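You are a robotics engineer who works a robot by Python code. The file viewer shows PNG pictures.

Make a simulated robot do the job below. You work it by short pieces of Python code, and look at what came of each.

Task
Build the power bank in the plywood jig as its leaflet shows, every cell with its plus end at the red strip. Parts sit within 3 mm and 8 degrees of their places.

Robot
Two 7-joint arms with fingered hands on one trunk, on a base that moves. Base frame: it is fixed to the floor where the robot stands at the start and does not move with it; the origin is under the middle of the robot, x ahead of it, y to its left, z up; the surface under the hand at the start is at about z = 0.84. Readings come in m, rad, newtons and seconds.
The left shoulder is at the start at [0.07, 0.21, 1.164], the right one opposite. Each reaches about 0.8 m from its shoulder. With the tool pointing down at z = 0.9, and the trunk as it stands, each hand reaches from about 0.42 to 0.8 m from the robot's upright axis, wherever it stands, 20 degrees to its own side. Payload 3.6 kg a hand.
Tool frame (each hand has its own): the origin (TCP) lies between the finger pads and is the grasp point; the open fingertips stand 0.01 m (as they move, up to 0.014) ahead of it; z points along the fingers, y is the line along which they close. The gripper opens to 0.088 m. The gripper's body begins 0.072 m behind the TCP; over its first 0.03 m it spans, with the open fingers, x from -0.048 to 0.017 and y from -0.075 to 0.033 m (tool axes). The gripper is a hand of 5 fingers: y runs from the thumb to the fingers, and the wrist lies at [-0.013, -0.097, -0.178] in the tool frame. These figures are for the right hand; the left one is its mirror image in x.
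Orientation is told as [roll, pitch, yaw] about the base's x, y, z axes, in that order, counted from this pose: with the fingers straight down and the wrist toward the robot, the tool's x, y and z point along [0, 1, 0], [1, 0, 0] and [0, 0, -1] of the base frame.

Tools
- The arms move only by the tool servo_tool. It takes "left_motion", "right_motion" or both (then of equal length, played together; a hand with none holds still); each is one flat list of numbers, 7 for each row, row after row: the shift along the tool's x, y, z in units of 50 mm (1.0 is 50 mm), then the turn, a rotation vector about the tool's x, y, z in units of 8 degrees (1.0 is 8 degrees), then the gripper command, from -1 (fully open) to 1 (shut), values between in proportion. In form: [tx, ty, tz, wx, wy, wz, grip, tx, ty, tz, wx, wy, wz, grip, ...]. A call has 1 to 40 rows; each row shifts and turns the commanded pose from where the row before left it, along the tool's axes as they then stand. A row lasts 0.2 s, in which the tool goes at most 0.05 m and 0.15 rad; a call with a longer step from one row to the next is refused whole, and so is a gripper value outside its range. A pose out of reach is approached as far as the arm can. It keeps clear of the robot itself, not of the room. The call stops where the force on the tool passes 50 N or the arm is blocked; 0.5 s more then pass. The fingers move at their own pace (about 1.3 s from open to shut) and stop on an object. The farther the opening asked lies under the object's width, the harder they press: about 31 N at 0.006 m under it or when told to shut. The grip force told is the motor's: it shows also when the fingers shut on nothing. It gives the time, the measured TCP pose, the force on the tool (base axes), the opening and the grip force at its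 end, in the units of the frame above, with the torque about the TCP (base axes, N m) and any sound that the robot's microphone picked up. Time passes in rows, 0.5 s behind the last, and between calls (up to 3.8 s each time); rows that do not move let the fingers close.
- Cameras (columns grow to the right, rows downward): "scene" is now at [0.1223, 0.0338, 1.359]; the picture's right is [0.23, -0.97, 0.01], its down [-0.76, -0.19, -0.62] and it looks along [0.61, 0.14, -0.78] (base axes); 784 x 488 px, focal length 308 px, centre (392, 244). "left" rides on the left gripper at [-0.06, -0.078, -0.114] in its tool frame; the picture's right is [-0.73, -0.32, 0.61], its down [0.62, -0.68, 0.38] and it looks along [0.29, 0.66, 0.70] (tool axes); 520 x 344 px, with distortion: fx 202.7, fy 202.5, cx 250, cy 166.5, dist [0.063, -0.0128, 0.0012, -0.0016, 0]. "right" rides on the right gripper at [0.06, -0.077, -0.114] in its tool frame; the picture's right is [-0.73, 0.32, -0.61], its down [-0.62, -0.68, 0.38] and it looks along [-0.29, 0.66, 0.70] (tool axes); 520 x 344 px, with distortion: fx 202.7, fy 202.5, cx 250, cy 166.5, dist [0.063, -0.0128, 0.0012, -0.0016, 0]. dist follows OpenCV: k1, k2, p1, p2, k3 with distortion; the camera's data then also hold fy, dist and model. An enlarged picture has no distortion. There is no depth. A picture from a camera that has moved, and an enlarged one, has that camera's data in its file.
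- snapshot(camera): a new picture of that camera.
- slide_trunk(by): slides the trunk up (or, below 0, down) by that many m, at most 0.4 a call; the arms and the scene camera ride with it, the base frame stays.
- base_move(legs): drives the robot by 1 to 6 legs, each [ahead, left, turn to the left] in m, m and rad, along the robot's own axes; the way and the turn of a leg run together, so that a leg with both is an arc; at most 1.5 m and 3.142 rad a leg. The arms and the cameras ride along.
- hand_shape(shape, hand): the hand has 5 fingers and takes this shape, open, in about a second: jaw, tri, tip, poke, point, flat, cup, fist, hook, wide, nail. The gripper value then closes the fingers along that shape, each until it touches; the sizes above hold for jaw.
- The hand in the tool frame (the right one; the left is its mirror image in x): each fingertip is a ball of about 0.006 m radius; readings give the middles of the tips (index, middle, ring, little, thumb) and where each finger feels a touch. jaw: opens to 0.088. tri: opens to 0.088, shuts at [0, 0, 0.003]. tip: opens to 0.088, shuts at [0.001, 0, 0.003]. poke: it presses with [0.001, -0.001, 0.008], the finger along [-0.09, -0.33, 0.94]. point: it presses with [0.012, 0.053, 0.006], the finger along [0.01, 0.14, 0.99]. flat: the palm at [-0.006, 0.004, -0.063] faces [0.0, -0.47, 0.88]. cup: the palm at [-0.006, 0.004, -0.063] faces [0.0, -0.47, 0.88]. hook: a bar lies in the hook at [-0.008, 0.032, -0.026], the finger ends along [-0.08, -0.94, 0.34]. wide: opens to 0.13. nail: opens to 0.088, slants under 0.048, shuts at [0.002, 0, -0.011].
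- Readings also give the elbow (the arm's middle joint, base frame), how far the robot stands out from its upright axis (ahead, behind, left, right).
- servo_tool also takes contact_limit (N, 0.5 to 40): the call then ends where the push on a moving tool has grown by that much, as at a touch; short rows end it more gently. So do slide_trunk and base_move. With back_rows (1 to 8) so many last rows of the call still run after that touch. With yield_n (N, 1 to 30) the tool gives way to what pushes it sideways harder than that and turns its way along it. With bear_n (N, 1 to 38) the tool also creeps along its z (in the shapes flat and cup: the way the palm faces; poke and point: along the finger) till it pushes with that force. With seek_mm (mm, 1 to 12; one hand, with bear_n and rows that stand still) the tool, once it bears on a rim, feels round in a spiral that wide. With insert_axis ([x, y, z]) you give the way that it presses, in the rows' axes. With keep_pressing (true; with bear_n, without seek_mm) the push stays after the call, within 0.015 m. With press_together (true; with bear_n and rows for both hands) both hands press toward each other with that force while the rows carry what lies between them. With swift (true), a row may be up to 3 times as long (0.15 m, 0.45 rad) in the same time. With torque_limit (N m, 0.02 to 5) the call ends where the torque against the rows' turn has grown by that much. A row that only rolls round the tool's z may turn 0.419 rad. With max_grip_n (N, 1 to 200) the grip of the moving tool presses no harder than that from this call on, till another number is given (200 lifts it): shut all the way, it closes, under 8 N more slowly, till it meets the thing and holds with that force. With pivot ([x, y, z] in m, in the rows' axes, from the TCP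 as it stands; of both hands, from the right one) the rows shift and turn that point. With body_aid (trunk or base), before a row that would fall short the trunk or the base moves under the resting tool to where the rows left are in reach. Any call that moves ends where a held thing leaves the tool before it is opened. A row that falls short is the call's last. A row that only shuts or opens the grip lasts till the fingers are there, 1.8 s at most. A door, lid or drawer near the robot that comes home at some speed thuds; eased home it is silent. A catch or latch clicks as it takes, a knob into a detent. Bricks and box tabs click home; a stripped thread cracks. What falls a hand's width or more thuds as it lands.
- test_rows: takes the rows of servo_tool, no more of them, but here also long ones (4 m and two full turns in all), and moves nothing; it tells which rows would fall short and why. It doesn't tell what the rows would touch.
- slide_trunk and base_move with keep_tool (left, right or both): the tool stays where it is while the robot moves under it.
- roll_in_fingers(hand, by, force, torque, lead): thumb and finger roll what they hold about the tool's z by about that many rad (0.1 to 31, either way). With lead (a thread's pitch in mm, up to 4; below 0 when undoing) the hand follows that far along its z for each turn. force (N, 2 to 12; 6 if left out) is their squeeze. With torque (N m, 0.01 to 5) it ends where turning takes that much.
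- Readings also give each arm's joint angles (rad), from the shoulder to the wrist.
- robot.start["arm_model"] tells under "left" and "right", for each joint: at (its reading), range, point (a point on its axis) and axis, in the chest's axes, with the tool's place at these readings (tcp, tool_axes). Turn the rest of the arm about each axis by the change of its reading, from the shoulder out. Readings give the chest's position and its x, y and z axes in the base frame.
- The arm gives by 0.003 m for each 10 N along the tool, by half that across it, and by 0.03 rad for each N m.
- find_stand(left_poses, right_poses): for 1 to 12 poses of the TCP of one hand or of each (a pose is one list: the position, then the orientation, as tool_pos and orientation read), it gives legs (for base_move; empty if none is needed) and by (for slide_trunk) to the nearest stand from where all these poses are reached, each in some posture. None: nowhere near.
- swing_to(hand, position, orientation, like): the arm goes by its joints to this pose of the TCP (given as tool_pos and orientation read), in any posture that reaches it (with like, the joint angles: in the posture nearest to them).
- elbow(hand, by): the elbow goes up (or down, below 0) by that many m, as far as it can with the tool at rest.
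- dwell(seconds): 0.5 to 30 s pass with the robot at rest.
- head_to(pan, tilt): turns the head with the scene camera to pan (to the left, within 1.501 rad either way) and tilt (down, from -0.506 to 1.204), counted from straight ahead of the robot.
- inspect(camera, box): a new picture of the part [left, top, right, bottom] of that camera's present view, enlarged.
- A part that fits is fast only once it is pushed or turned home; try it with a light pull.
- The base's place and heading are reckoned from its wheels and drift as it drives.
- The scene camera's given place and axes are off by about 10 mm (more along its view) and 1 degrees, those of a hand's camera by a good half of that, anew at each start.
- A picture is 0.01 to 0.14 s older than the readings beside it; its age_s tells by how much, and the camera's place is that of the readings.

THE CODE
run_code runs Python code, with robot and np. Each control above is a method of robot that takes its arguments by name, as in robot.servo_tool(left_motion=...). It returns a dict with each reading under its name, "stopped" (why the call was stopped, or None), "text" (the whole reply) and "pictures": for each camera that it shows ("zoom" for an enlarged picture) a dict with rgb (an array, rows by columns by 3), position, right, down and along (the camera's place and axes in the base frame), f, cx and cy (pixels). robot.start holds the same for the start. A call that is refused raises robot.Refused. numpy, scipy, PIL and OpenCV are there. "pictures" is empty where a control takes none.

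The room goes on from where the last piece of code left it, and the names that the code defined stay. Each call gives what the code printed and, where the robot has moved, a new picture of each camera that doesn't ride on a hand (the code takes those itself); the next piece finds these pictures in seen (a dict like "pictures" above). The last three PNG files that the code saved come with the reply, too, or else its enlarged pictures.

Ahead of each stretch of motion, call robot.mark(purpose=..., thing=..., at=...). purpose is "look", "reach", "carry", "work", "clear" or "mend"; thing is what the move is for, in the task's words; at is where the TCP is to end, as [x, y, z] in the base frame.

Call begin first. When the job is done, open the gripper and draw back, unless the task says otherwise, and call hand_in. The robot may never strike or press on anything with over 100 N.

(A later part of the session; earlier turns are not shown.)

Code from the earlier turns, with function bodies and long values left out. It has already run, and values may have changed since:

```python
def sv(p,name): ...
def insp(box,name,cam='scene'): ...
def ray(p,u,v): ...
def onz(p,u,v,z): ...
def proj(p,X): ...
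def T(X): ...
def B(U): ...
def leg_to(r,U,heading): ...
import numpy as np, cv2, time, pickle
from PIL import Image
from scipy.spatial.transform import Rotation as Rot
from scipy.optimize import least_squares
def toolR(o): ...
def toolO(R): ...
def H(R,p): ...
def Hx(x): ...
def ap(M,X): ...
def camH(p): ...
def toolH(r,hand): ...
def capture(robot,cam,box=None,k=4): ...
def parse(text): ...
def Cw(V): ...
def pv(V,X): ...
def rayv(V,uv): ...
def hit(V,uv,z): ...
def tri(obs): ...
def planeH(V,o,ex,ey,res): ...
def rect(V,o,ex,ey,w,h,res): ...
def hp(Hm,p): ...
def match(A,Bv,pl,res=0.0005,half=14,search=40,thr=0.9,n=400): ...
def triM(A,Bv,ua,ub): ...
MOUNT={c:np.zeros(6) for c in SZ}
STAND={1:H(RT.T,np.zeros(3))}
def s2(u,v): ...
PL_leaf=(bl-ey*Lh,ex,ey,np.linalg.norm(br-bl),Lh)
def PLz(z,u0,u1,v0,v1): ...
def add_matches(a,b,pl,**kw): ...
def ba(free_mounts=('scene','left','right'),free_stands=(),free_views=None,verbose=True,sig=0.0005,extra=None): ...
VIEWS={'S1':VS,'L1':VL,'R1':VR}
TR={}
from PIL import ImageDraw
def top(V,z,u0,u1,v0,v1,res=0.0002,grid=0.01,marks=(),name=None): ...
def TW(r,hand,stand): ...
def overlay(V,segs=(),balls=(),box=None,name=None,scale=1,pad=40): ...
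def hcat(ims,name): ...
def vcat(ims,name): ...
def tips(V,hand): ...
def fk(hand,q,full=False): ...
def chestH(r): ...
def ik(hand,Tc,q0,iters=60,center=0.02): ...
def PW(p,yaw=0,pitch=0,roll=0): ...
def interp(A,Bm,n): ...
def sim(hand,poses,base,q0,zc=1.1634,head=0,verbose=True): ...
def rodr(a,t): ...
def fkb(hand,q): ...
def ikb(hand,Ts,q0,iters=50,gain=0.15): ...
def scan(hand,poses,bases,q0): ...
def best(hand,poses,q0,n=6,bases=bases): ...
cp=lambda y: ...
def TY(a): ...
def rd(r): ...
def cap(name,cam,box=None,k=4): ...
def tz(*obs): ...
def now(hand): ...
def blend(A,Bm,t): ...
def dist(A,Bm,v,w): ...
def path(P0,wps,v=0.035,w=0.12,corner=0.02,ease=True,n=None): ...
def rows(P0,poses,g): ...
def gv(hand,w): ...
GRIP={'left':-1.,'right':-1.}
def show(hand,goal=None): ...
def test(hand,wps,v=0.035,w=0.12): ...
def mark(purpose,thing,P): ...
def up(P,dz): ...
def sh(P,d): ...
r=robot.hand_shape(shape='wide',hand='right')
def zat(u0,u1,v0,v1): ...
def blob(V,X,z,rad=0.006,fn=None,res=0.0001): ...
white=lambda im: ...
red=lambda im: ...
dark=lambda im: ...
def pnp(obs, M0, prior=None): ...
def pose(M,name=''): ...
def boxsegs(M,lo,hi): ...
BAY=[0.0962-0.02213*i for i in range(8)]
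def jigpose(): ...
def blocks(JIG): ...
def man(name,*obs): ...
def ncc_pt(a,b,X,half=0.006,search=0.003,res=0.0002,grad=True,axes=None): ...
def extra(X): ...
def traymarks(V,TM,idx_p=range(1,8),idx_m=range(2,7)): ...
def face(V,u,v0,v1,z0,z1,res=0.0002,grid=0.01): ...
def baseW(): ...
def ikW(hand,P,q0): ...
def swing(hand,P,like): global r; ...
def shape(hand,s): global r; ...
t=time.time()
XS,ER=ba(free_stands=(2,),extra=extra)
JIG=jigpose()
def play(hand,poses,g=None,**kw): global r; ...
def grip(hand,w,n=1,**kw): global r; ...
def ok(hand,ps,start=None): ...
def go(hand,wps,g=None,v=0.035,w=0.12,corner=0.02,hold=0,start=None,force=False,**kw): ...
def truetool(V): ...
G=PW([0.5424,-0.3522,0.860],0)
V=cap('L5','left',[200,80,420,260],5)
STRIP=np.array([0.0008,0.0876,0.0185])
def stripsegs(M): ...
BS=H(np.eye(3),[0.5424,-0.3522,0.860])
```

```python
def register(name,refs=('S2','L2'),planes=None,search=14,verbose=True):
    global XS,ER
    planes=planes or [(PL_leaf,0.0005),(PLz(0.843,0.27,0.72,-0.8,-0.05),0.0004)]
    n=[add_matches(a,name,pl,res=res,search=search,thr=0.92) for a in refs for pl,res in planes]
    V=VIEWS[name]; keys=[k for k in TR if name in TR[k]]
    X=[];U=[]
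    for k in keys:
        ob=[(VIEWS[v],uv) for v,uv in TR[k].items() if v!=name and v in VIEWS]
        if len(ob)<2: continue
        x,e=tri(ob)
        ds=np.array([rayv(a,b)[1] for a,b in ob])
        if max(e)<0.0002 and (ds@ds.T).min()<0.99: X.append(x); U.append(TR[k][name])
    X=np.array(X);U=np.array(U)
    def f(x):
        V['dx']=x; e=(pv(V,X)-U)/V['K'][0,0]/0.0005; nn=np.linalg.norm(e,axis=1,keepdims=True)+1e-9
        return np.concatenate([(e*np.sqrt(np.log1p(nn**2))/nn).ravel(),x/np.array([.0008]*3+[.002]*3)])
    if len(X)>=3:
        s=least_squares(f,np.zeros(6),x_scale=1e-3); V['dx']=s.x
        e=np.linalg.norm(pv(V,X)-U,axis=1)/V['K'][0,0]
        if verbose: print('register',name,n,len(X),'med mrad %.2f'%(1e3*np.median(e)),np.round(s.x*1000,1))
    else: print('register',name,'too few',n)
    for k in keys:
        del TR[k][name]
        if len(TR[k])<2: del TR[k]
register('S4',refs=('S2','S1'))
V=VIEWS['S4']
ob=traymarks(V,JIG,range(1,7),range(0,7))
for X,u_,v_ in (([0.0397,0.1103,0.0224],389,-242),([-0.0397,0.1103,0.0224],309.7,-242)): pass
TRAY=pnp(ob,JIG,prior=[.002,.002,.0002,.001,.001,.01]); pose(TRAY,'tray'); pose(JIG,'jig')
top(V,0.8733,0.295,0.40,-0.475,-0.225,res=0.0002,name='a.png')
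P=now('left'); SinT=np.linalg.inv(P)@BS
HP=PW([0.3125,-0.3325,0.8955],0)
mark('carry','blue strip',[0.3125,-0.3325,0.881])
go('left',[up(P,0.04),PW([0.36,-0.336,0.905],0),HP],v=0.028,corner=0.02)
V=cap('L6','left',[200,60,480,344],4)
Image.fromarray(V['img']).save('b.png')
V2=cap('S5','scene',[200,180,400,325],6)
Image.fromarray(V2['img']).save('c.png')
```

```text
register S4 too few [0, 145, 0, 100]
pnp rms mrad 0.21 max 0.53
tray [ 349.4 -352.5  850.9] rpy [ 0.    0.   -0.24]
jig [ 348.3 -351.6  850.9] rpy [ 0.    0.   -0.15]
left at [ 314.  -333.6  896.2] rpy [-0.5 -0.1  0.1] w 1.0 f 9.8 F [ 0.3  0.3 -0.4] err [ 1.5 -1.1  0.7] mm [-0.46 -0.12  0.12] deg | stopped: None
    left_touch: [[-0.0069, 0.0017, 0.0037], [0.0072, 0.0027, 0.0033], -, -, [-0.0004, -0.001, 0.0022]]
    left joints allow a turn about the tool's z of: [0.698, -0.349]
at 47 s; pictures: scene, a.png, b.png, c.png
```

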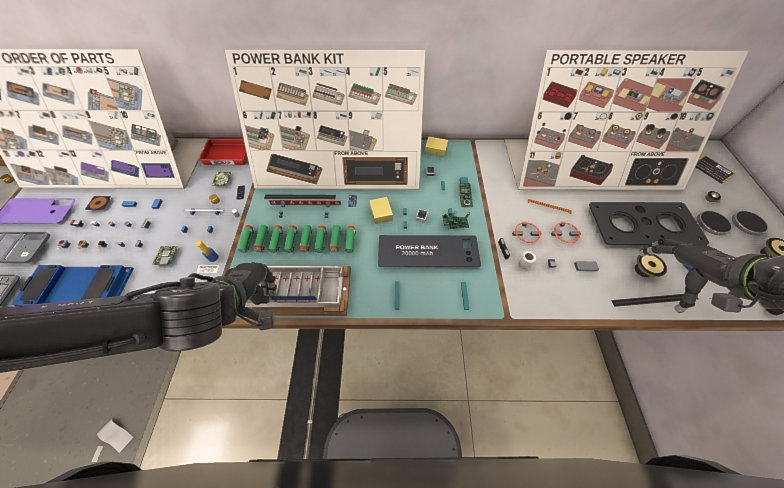

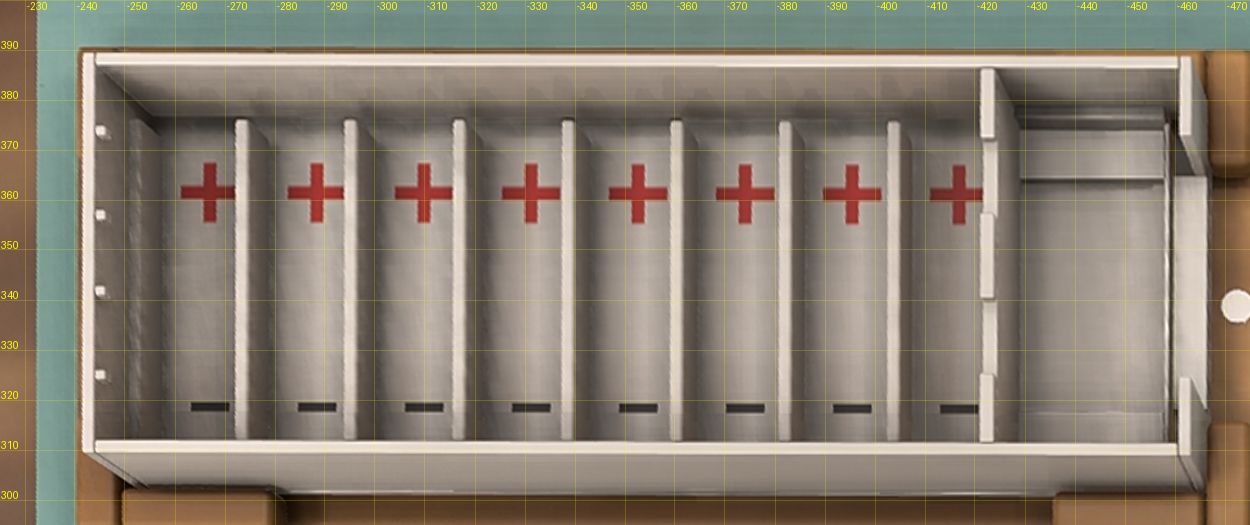

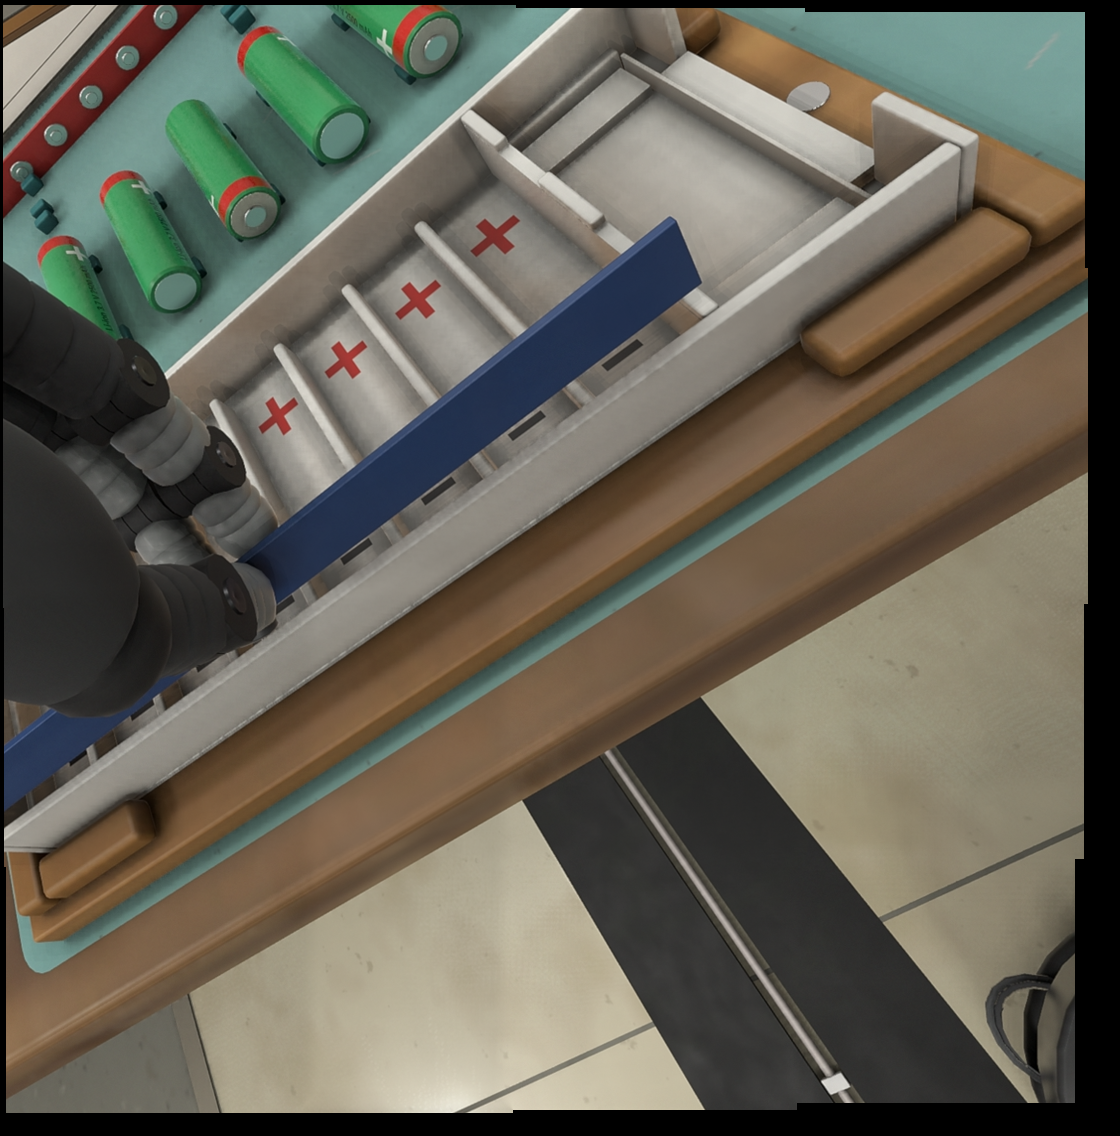

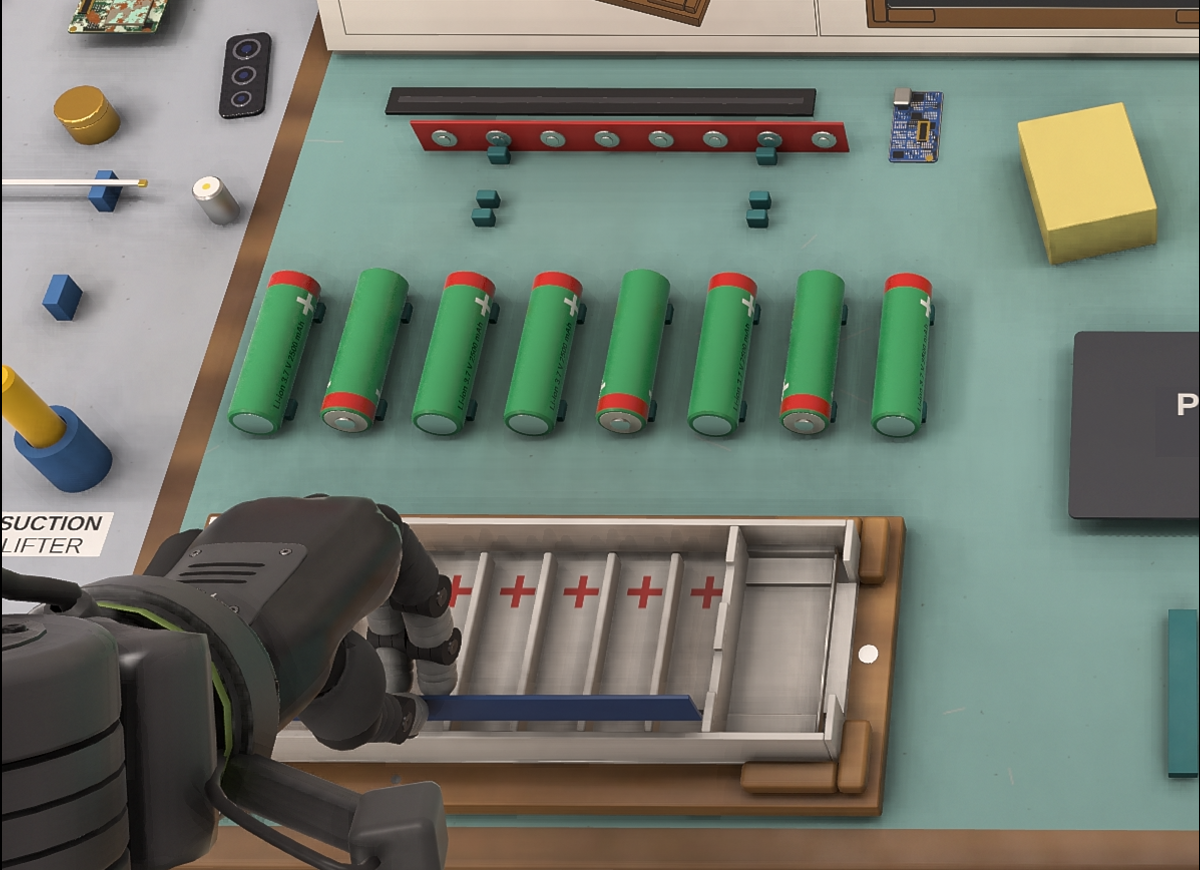

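```python
LM=[]
def build_lm():
    global LM
    LM=[]
    for k,X in XS.items():
        if k[0]=='man' or ER[k]>0.0003 or len(TR[k])<2: continue
        ds=np.array([rayv(VIEWS[a],b)[1] for a,b in TR[k].items()])
        if (ds@ds.T).min()>0.96: continue
        leaf=X[0]>0.625 and -0.64<X[1]<-0.18 and X[2]>0.85
        if not leaf:
            if X[2]>0.87: continue
            if 0.42<X[0]<0.615 and -0.485<X[1]<-0.21 and not (X[1]<-0.452 and X[0]>0.55): continue   # cells, strips, bar
            if X[1]<-0.52 and X[1]>-0.9: 
                if not (0.5<X[0]<0.6 and -0.6<X[1]<-0.52) and not (X[0]<0.38) and not(0.48<X[0]<0.54 and -0.75<X[1]<-0.68): continue
            if 0.52<X[0]<0.56 and -0.21<X[1]<-0.18: continue
        if any(np.linalg.norm(X-l[0])<0.004 for l in LM): continue
        LM.append((X,k[0],leaf))
    print(len(LM),'landmarks',sum(l[2] for l in LM),'on the leaflet')
build_lm()
lp=np.array([l[0] for l in LM if l[2]]); c_=lp.mean(0); nrm=np.linalg.svd(lp-c_)[2][2]; LEX=np.array([0,-1.,0]); LEX-=nrm*(nrm@LEX); LEX/=np.linalg.norm(LEX); LEY=np.cross(nrm,LEX); LEY*=-np.sign(LEY[2]); print(c_,nrm,LEY)
def lmobs(name,search=0.003,thr=0.9,nmax=80):
    V=VIEWS[name]; h,w=V['img'].shape[:2]; ob=[]; Ci=np.linalg.inv(Cw(V))
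    cand=[l for l in LM if ap(Ci,l[0])[2]>0.05 and (lambda p:60<p[0]<w-60 and 60<p[1]<h-60)(pv(V,l[0]))]
    lf=[l for l in cand if l[2]]; cand=[l for l in cand if not l[2]]+lf[::max(1,len(lf)//nmax)]
    for X,ref,leaf in cand:
        c,d,_,uv=ncc_pt(ref,name,X,half=0.006,search=search,res=0.0003,grad=False,axes=(LEX,LEY) if leaf else None)
        if c>thr and np.abs(d).max()<search*0.95: ob.append((X,uv))
    return ob
def reg(name,ob,sig=0.0005,pr=(.0008,.002)):
    V=VIEWS[name]; X=np.array([o[0] for o in ob]); U=np.array([o[1] for o in ob])
    def f(x,sg):
        V['dx']=x; e=(pv(V,X)-U)/V['K'][0,0]/sg; nn=np.linalg.norm(e,axis=1,keepdims=True)+1e-9
        return np.concatenate([(e*np.sqrt(np.log1p(nn**2))/nn).ravel(),x/np.array([pr[0]]*3+[pr[1]]*3)])
    s=least_squares(f,np.zeros(6),x_scale=1e-3,args=(sig*4,)); s=least_squares(f,s.x,x_scale=1e-3,args=(sig,)); V['dx']=s.x
    e=np.linalg.norm(pv(V,X)-U,axis=1)/V['K'][0,0]
    print('reg',name,len(X),'mrad med %.2f max %.2f'%(1e3*np.median(e),1e3*e.max()),'dx',np.round(s.x*1000,1))
def disc(V,j=2):
    X=XS[('man','jig',j)]; return (X,blob(V,X,X[2],0.006,white))
reg('S4',lmobs('S4')+[disc(VIEWS['S4'])]*5)
reg('S5',lmobs('S5')+[disc(VIEWS['S5'])]*5)
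V=VIEWS['S4']; ob=traymarks(V,JIG,range(1,7),range(0,7))
TRAY=pnp(ob,JIG,prior=[.002,.002,.0002,.001,.001,.01]); pose(TRAY,'tray')
V=VIEWS['L6']
ob=[(ap(TRAY,X),uv) for _,X,uv in traymarks(V,TRAY,range(4,8),range(5,8))]
reg('L6',ob+[disc(V)]*2+lmobs('L6'))
def ttop(V,z,u0=-0.045,u1=0.045,v0=-0.116,v1=0.116,res=0.0002,name=None,grid=0.01,M=None):
    M=TRAY if M is None else M
    im,Hm=rect(V,ap(M,[u1,v1,z]),-M[:3,1],-M[:3,0],v1-v0,u1-u0,res); I=Image.fromarray(im); d=ImageDraw.Draw(I,'RGBA')
    if grid:
        for u in np.arange(np.ceil(u0/grid),u1/grid+1e-6)*grid:
            y=(u1-u)/res; d.line([(0,y),(I.width,y)],fill=(255,255,0,60)); d.text((1,y-11),'%d'%round(u*1000),fill=(255,255,0,255))
        for v in np.arange(np.ceil(v0/grid),v1/grid+1e-6)*grid:
            x=(v1-v)/res; d.line([(x,0),(x,I.height)],fill=(255,255,0,60)); d.text((x+2,0),'%d'%round(v*1000),fill=(255,255,0,255))
    if name: I.save(name)
    return I
vcat([ttop(VIEWS[n],0.0224) for n in('S4','L6')],'a.png')
vcat([ttop(VIEWS[n],0.011) for n in('S4','L6')],'b.png')
```

```text
350 landmarks 257 on the leaflet
[ 0.7105 -0.4041  0.9933] [ 0.8662 -0.0019 -0.4996] [-0.4996 -0.     -0.8662]
reg S4 35 mrad med 0.13 max 0.72 dx [-0.3  0.3 -0.2 -0.3  0.1 -0.4]
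reg S5 35 mrad med 0.15 max 1.00 dx [-0.2  0.3 -0.3 -0.2  0.1 -0.5]
pnp rms mrad 0.17 max 0.42
tray [ 348.7 -352.4  850.9] rpy [ 0.    0.   -0.21]
reg L6 9 mrad med 19.17 max 23.17 dx [-0.7 -0.   0.2  0.  -1.  -0.2]
at 47 s; pictures: a.png, b.png
```

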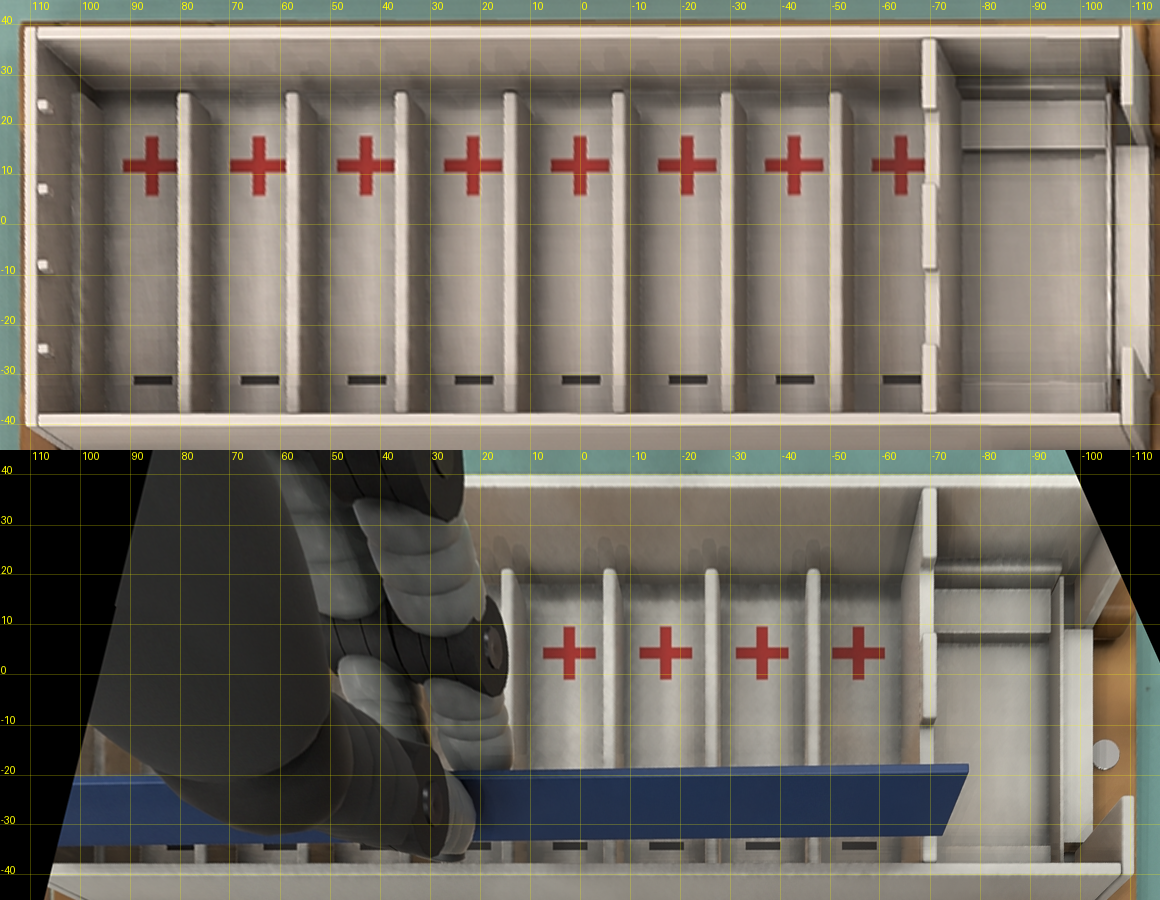

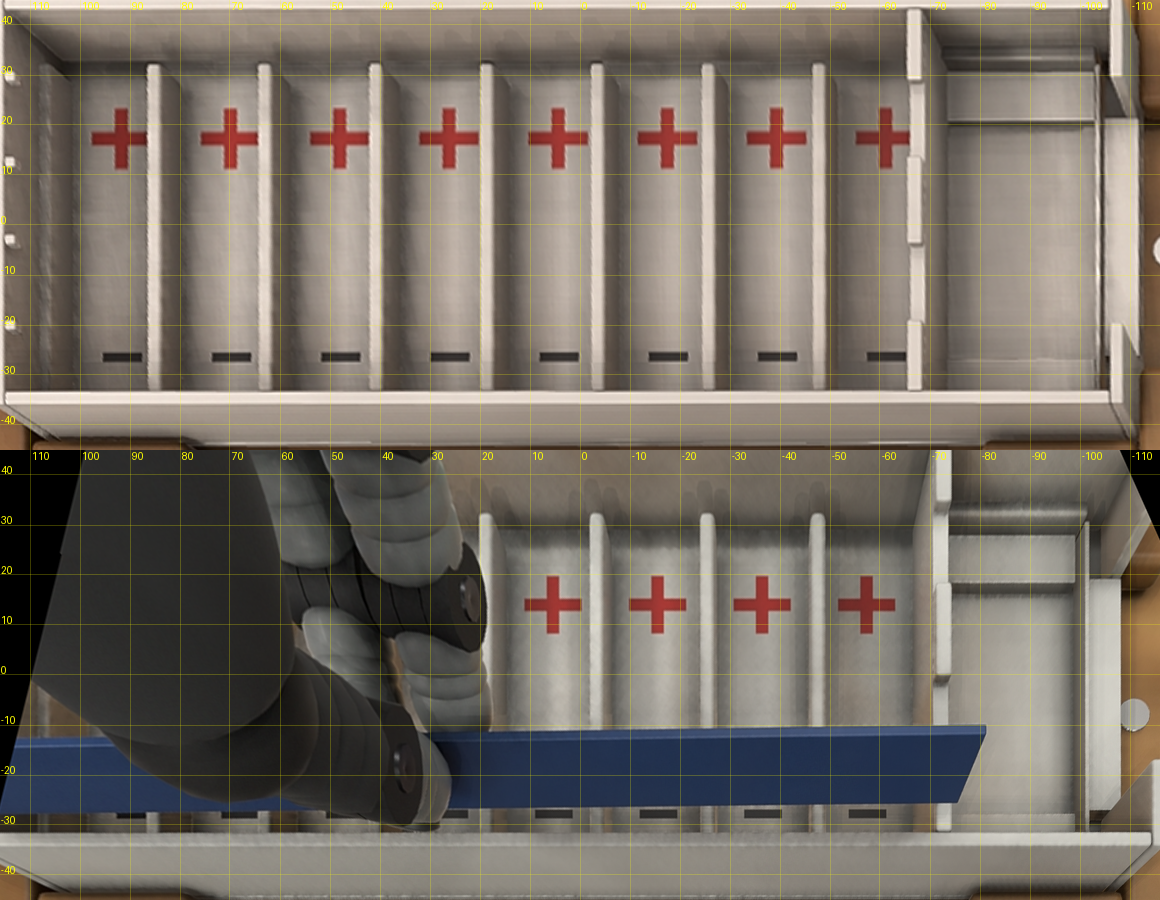

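```python
def blobM(V,M,Xm,rad,fn,res=0.0001,plo=30,phi=97):
    ex,ey=-M[:3,1],-M[:3,0]
    im,Hm=rect(V,ap(M,Xm)-rad*(ex+ey),ex,ey,2*rad,2*rad,res)
    s=cv2.GaussianBlur(fn(im.astype(np.float32)),(0,0),1.5); c=s.shape[0]//2
    hi=np.percentile(s[c-10:c+10,c-10:c+10],90); lo=np.percentile(s,plo); m=(s>(lo+hi)/2).astype(np.uint8)
    n,lab,st,cen=cv2.connectedComponentsWithStats(m)
    good=[j for j in range(1,n) if st[j,4]>300 and st[j,0]>0 and st[j,1]>0 and st[j,0]+st[j,2]<m.shape[1] and st[j,1]+st[j,3]<m.shape[0]]
    if not good: return None
    j=min(good,key=lambda j:np.linalg.norm(cen[j]-c))
    if np.linalg.norm(cen[j]-c)*res>0.003: return None
    return hp(Hm,cen[j])
def inview(V,X,m=30):
    h,w=V['img'].shape[:2]; p=pv(V,X); return ap(np.linalg.inv(Cw(V)),X)[2]>0.03 and m<p[0]<w-m and m<p[1]<h-m
def trayobs(V,ip=range(8),im_=range(8),discs=(1,2)):
    ob=[]
    for idx,tu,fn,rad,dv in ((ip,0.0215,red,0.008,0.0002),(im_,-0.0228,lambda im:-im[...,2],0.0055,0)):
        for i in idx:
            Xm=np.array([tu,BAY[i]+dv,0.0023])
            if not inview(V,ap(TRAY,Xm)): continue
            uv=blobM(V,TRAY,Xm,rad,fn)
            if uv is not None: ob.append((ap(TRAY,Xm),uv))
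    for j in discs:
        X=XS[('man','jig',j)]
        if inview(V,X):
            uv=blobM(V,np.eye(4),X,0.0055,lambda im:im[...,2]-im[...,0])
            if uv is not None: ob+=[(X,uv)]*2
    return ob
V=VIEWS['L6']; ob=trayobs(V,range(4,8),range(4,8),(2,)); reg('L6',ob)
print([np.round(pv(V,X)-uv,1).tolist() for X,uv in ob])
def boundary(V,maskfn,box=None,step=3,minarea=200):
    im=cv2.GaussianBlur(V['img'].astype(np.float32),(0,0),0.8); m=maskfn(im).astype(np.uint8)
    if box is not None:
        mm=np.zeros_like(m); l,t,r_,b=[int(max(0,x)) for x in box]; mm[t:b,l:r_]=1; m*=mm
    m=cv2.morphologyEx(m,cv2.MORPH_CLOSE,np.ones((5,5),np.uint8))
    cs,_=cv2.findContours(m,cv2.RETR_EXTERNAL,cv2.CHAIN_APPROX_NONE)
    cs=[c[:,0] for c in cs if cv2.contourArea(c)>minarea]
    return np.vstack([c[::step] for c in cs]).astype(float)
from scipy.spatial import ConvexHull
def hulldist(P2,pts):
    e=ConvexHull(P2).equations; return (pts@e[:,:2].T+e[:,2]).max(1)+0.5
def silfit(data,verts,M0,prior,gate=12):
    # data: list of (V, boundary points)
    M=M0
    for sc,gt in ((4,gate*2.5),(2,gate),(0.8,5),(0.6,3)):
        sel=[(V,p[np.abs(hulldist(pv(V,ap(M,verts)),p))<gt]) for V,p in data]
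        x0=np.concatenate([(np.linalg.inv(M0)@M)[:3,3],Rot.from_matrix((np.linalg.inv(M0)@M)[:3,:3]).as_rotvec()])
        def f(x):
            Mx=M0@Hx(x); e=np.concatenate([hulldist(pv(V,ap(Mx,verts)),p) for V,p in sel])/sc
            return np.concatenate([np.sign(e)*np.sqrt(np.log1p(e**2))*0.5,x/np.array(prior)])
        s=least_squares(f,x0,x_scale=1e-3); M=M0@Hx(s.x)
    sd=np.sqrt(np.diag(np.linalg.inv(s.jac.T@s.jac)))
    print('silfit pts',[len(p) for _,p in sel],'rms px',[round(float(np.sqrt(np.mean(hulldist(pv(V,ap(M,verts)),p)**2))),2) for V,p in sel if len(p)],'sd',np.round(sd*1000,2))
    return M
def boxv(lo,hi): return np.array([[x,y,z] for x in(lo[0],hi[0]) for y in(lo[1],hi[1]) for z in(lo[2],hi[2])])
SV=boxv([-0.0008,-0.0876,-0.0185],[0.0008,0.0876,0])
blue=lambda im:(im[...,2]-im[...,0]>22)&(im[...,2]-im[...,1]>12)
def bbox(V,X,pad=40): p=pv(V,X); return [*(p.min(0)-pad),*(p.max(0)+pad)]
M0=truetool(V)@SinT
data=[(VIEWS[n],boundary(VIEWS[n],blue,bbox(VIEWS[n],ap(M0,SV)))) for n in('L6','S5')]
M=silfit(data,SV,M0,[.003,.003,.003,.05,.15,.05])
def rel(M,name=''): pose(np.linalg.inv(TRAY)@M,name+' in tray')
rel(M,'strip'); pose(np.linalg.inv(truetool(V))@M,'in tool')
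print(np.round(ap(np.linalg.inv(TRAY)@M,SV)*1000,1))
hcat([overlay(VIEWS['L6'],stripsegs(M),box=[0,180,760,860]),overlay(VIEWS['S5'],stripsegs(M),box=[400,660,760,760],scale=2)],'a.png')
```

```text
reg L6 8 mrad med 0.18 max 1.00 dx [-0.6 -0.1  0.3 -0.2 -1.6 -0.4]
[[-0.1, 0.0], [-0.2, 0.2], [0.0, -0.0], [-0.1, 0.0], [0.5, -0.6], [-0.0, -0.1], [0.1, -0.1], [0.1, 0.2]]
silfit pts [11, 4] rms px [1.57, 1.59] sd [  2.09   1.01   2.26  35.48 112.72  18.13]
strip in tray [-32.7  18.4  47.4] rpy [-0.52 -0.29  0.38]
in tool [-0.9  1.7 -1.8] rpy [179.89   0.11  90.01]
[[-32.8 -69.4  29.7]
 [-32.9 -69.2  48.2]
 [-34.  105.8  28.1]
 [-34.1 106.   46.6]
 [-31.2 -69.4  29.7]
 [-31.3 -69.2  48.2]
 [-32.4 105.8  28.1]
 [-32.5 106.   46.6]]
at 47 s; pictures: a.png
```

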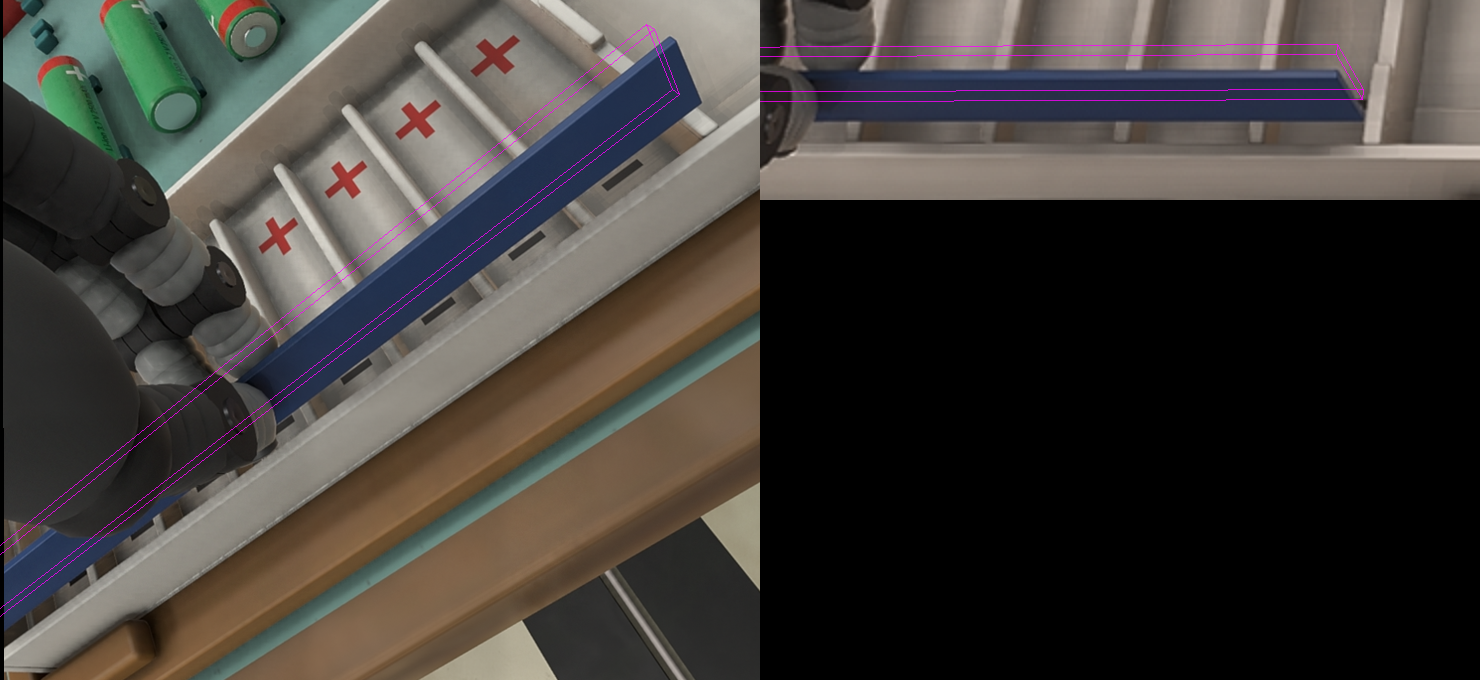

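```python
def vec(M): return np.concatenate([M[:3,3],Rot.from_matrix(M[:3,:3]).as_rotvec()])
def silfit(data,verts,M0,prior,gate=12):
    M=M0
    for sc,gt in ((10,gate*3),(4,gate*1.5),(2,gate*0.7),(0.8,4),(0.6,3)):
        sel=[(V,p[np.abs(hulldist(pv(V,ap(M,verts)),p))<gt]) for V,p in data]
        def f(x):
            Mx=M@Hx(x); e=np.concatenate([hulldist(pv(V,ap(Mx,verts)),p) for V,p in sel])/sc
            return np.concatenate([np.sign(e)*np.sqrt(np.log1p(e**2))*0.5,vec(np.linalg.inv(M0)@Mx)/np.array(prior)])
        s=least_squares(f,np.zeros(6),x_scale=1e-3); M=M@Hx(s.x)
    sd=np.sqrt(np.diag(np.linalg.inv(s.jac.T@s.jac)))
    print('silfit pts',[len(p) for _,p in sel],'rms px',[round(float(np.sqrt(np.mean(hulldist(pv(V,ap(M,verts)),p)**2))),2) for V,p in sel if len(p)],'sd',np.round(sd*1000,2))
    return M
M=silfit(data,SV,M0,[.003,.003,.003,.05,.15,.05])
rel(M,'strip'); pose(np.linalg.inv(truetool(V))@M,'in tool')
print(np.round(ap(np.linalg.inv(TRAY)@M,SV)*1000,1))
hcat([overlay(VIEWS['L6'],stripsegs(M),box=[0,180,760,860]),overlay(VIEWS['S5'],stripsegs(M),box=[400,660,760,760],scale=2)],'a.png')
```

```text
silfit pts [388, 184] rms px [0.45, 0.93] sd [0.17 0.09 0.31 4.56 1.7  2.42]
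strip in tray [-36.4  18.3  46.7] rpy [-1.95 -2.89 -0.35]
in tool [-0.9 -2.  -1. ] rpy [178.45   2.71  90.76]
[[-37.  -69.9  31.1]
 [-37.9 -69.2  49.6]
 [-35.6 105.2  25.2]
 [-36.5 105.9  43.6]
 [-35.4 -69.9  31.2]
 [-36.3 -69.2  49.7]
 [-34.  105.2  25.3]
 [-34.9 105.9  43.7]]
at 47 s; pictures: a.png
```

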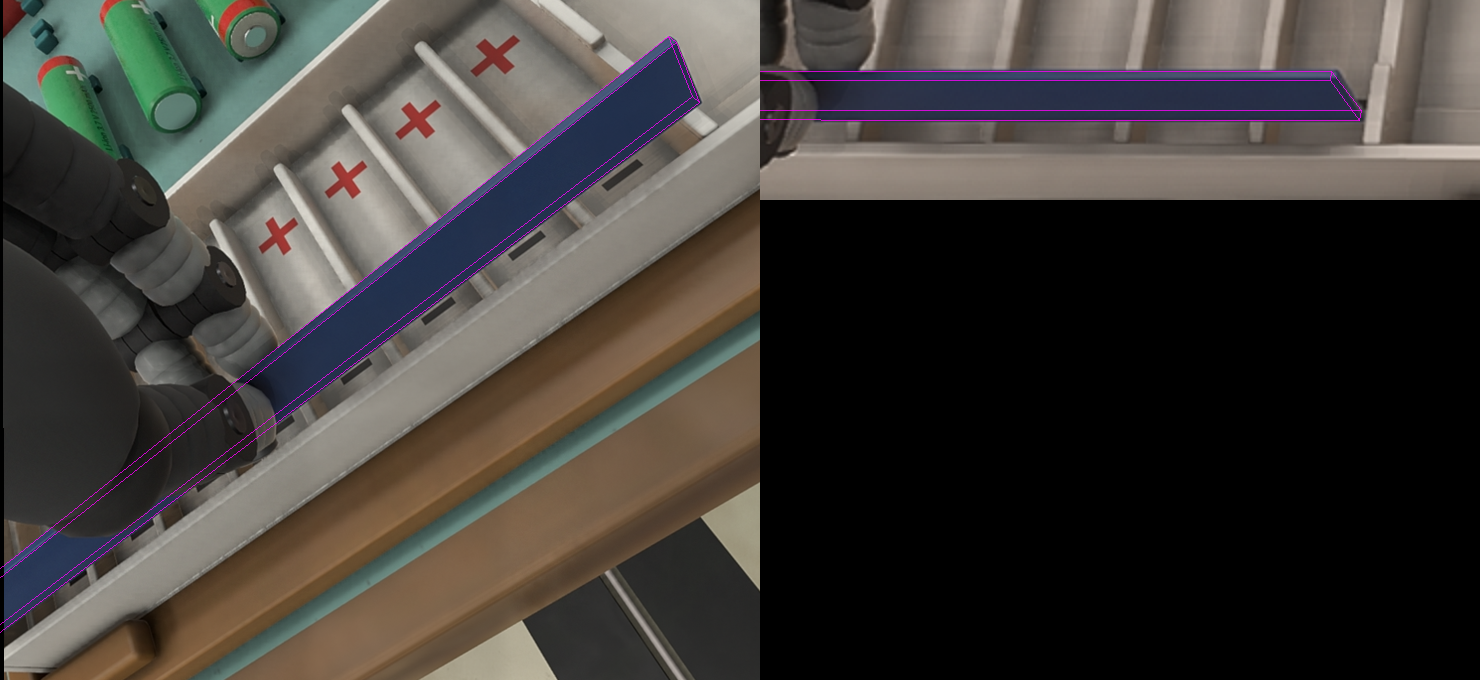

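```python
hcat([top(VIEWS['S5'],0.848,0.53,0.59,-0.42,-0.39,res=0.0001,grid=0.005),top(VIEWS['L3'],0.848,0.53,0.59,-0.42,-0.39,res=0.0001,grid=0.005)],'b.png')
def TP(p,rpy=(0,0,0)): return TRAY@H(Rot.from_euler('xyz',rpy,degrees=True).as_matrix(),np.array(p)/1000)
P=truetool(VIEWS['L6']); SinT=np.linalg.inv(P)@M
Q=TP([-35.6,20.15,22.4+18.5+1.2],(0,-1.5,0))@np.linalg.inv(SinT)
go('left',[Q],v=0.004,w=0.02,start=P)
def stripcheck(nl,ns,colour,marks=range(4,8)):
    V=cap(nl,'left',[200,60,480,290],4); cap(ns,'scene',[200,180,400,325],6)
    reg(nl,trayobs(V,marks,marks,(2,))+lmobs(nl)); reg(ns,lmobs(ns)+[disc(VIEWS[ns])]*5)
    M0=truetool(V)@SinT
    data=[(VIEWS[n],boundary(VIEWS[n],colour,bbox(VIEWS[n],ap(M0,SV)))) for n in(nl,ns)]
    M=silfit(data,SV,M0,[.002,.002,.002,.03,.1,.03]); rel(M,'strip')
    print(np.round(ap(np.linalg.inv(TRAY)@M,SV)*1000,1)[[0,2,1,3]].tolist())
    hcat([overlay(VIEWS[nl],stripsegs(M),box=[0,100,900,900]),overlay(VIEWS[ns],stripsegs(M),box=bbox(VIEWS[ns],ap(M,SV),50),scale=1.3)],'a.png')
    return M
M=stripcheck('L7','S6',blue)
```

```text
left at [ 314.1 -331.3  893.1] rpy [1.8 1.2 0.2] w 0.9 f 10.1 F [ 0.3  0.  -1.5] err [-1.1 -0.1  1.2] mm [ 0.27  0.01 -0.39] deg | stopped: None
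    left_touch: [[-0.0067, 0.0021, 0.0029], [0.0066, 0.0022, 0.0029], -, -, [0.0002, -0.0014, 0.0015]]
    left joints allow a turn about the tool's z of: [0.873, -0.349]
reg L7 4 mrad med 0.25 max 0.37 dx [ 0.7 -0.4  0.2  0.2  1.  -1.1]
reg S6 34 mrad med 0.16 max 0.80 dx [-0.3  0.2 -0.3 -0.3  0.1 -0.5]
silfit pts [390, 184] rms px [0.41, 0.82] sd [0.18 0.1  0.32 5.01 1.86 2.7 ]
strip in tray [-35.9  20.3  41.9] rpy [ 0.15 -1.25 -0.38]
[[-36.9, -67.3, 23.2], [-35.7, 107.9, 23.6], [-37.3, -67.3, 41.7], [-36.1, 107.9, 42.1]]
at 48 s; pictures: scene, b.png, a.png
```

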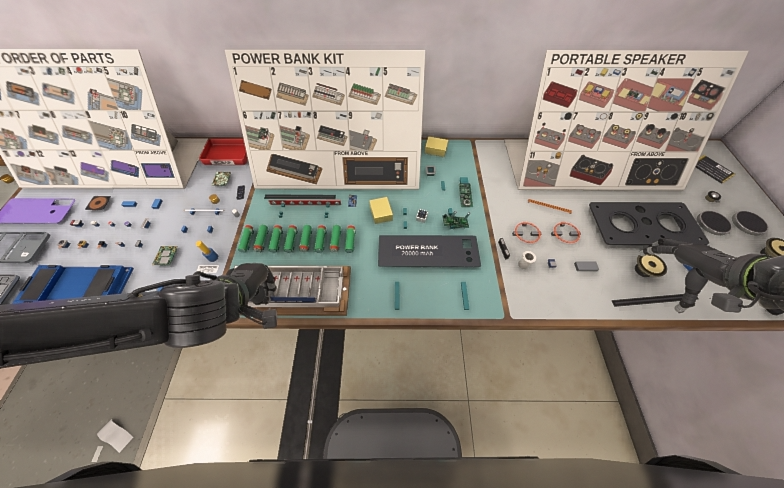

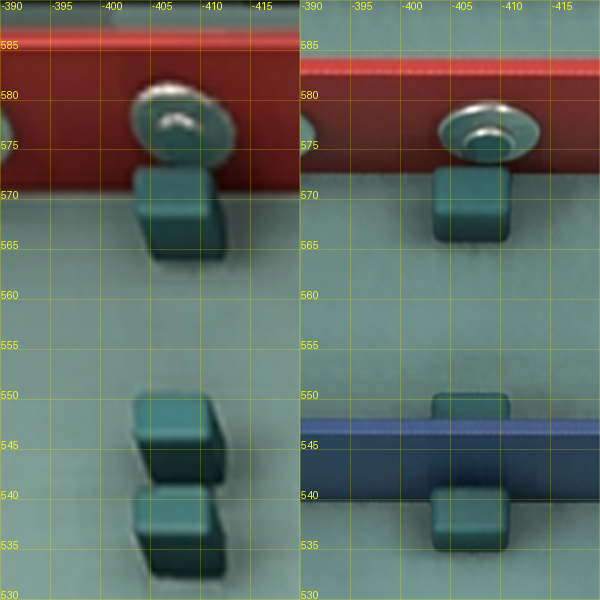

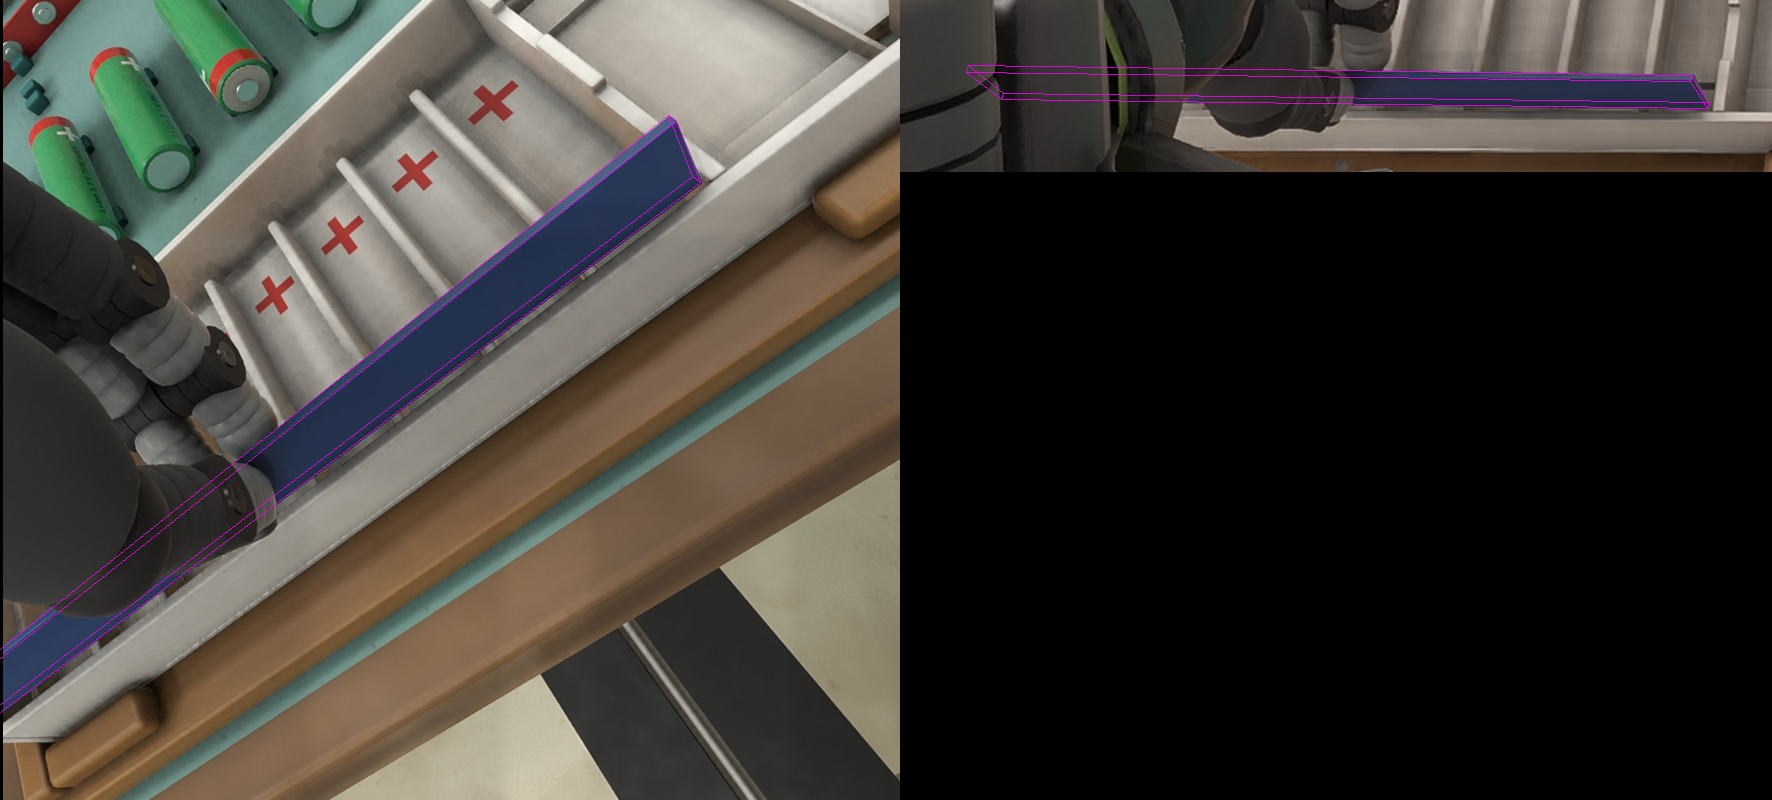

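```python
P=truetool(VIEWS['L7']); SinT=np.linalg.inv(P)@M
Si=np.linalg.inv(SinT)
wps=[TP([-35.8,20.1,38.5],(0,-1.2,0))@Si,TP([-36.6,20.1,33],(0,-1.0,0))@Si,TP([-36.7,20.1,27.8],(0,-1.0,0))@Si]
go('left',wps,v=0.003,w=0.02,corner=0,start=P,contact_limit=3)
M=stripcheck('L8','S7',blue)
```

```text
left at [ 311.9 -332.6  880.4] rpy [1.9 1.2 0.6] w 0.8 f 10.4 F [-0.2 -1.   1.9] err [-1.6 -0.3  1.9] mm [ 0.28 -0.25 -0.06] deg | stopped: stopped in row 7 (left hand): the force on the tool changed by as much as was asked; the commanded pose now lies on the row's line, as far along as the tool got
    left_touch: [[-0.0073, 0.002, 0.0027], [0.0086, 0.0024, 0.0035], -, -, [0.0005, -0.0014, 0.0022]]
    left joints allow a turn about the tool's z of: [0.873, -0.349]
    heard: snap
    stopped in row 7 (left hand): the force on the tool changed by as much as was asked; the commanded pose now lies on the row's line, as far along as the tool got
reg L8 5 mrad med 0.33 max 1.78 dx [-0.4 -0.4 -0.   1.3 -0.8  1.7]
reg S7 35 mrad med 0.16 max 0.81 dx [-0.2  0.3 -0.3 -0.2  0.1 -0.4]
silfit pts [184, 126] rms px [0.85, 1.25] sd [ 0.27  2.    0.56 10.72  8.84  5.14]
strip in tray [-36.3  19.8  30.3] rpy [ 4.26 -5.28 -1.56]
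[[-37.2, -66.2, 5.4], [-33.6, 108.4, 18.4], [-38.9, -67.6, 23.8], [-35.3, 107.1, 36.7]]
at 50 s; pictures: scene, a.png
```

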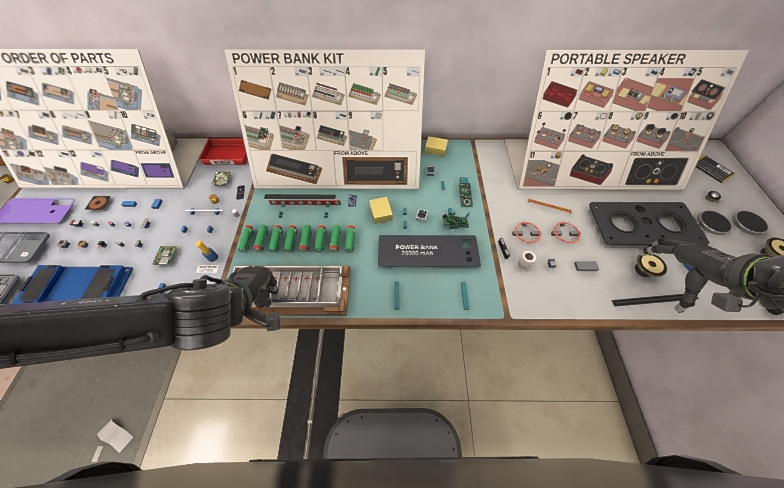

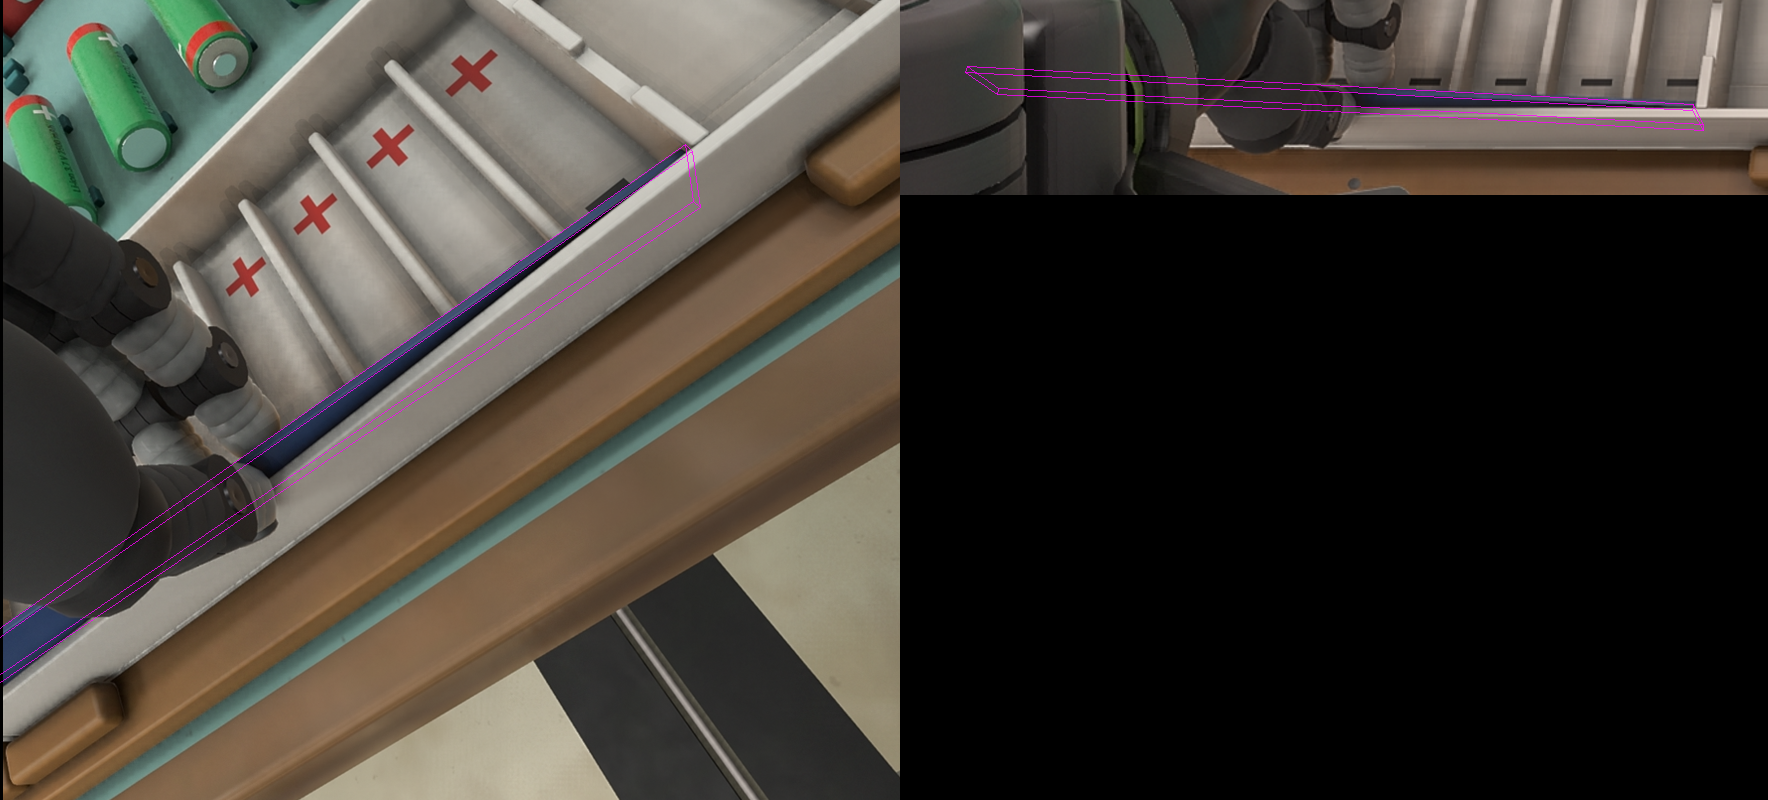

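```python
V=cap('L8b','left',[120,190,260,310],6); V['dx']=VIEWS['L8']['dx']
I1=overlay(V,boxsegs(TRAY,[-0.0376,-0.0684,0.0223],[0.0376,0.1084,0.0224]),box=[0,0,V['img'].shape[1],V['img'].shape[0]])
I2=Image.fromarray(VIEWS['L8']['img']).crop((450,180,800,450)).resize((700,540),Image.BICUBIC)
hcat([I1,I2],'a.png')
Image.fromarray(VIEWS['S7']['img']).crop((150,450,950,850)).resize((1600,800),Image.BICUBIC).save('b.png')
```

```text
at 50 s; pictures: a.png, b.png
```

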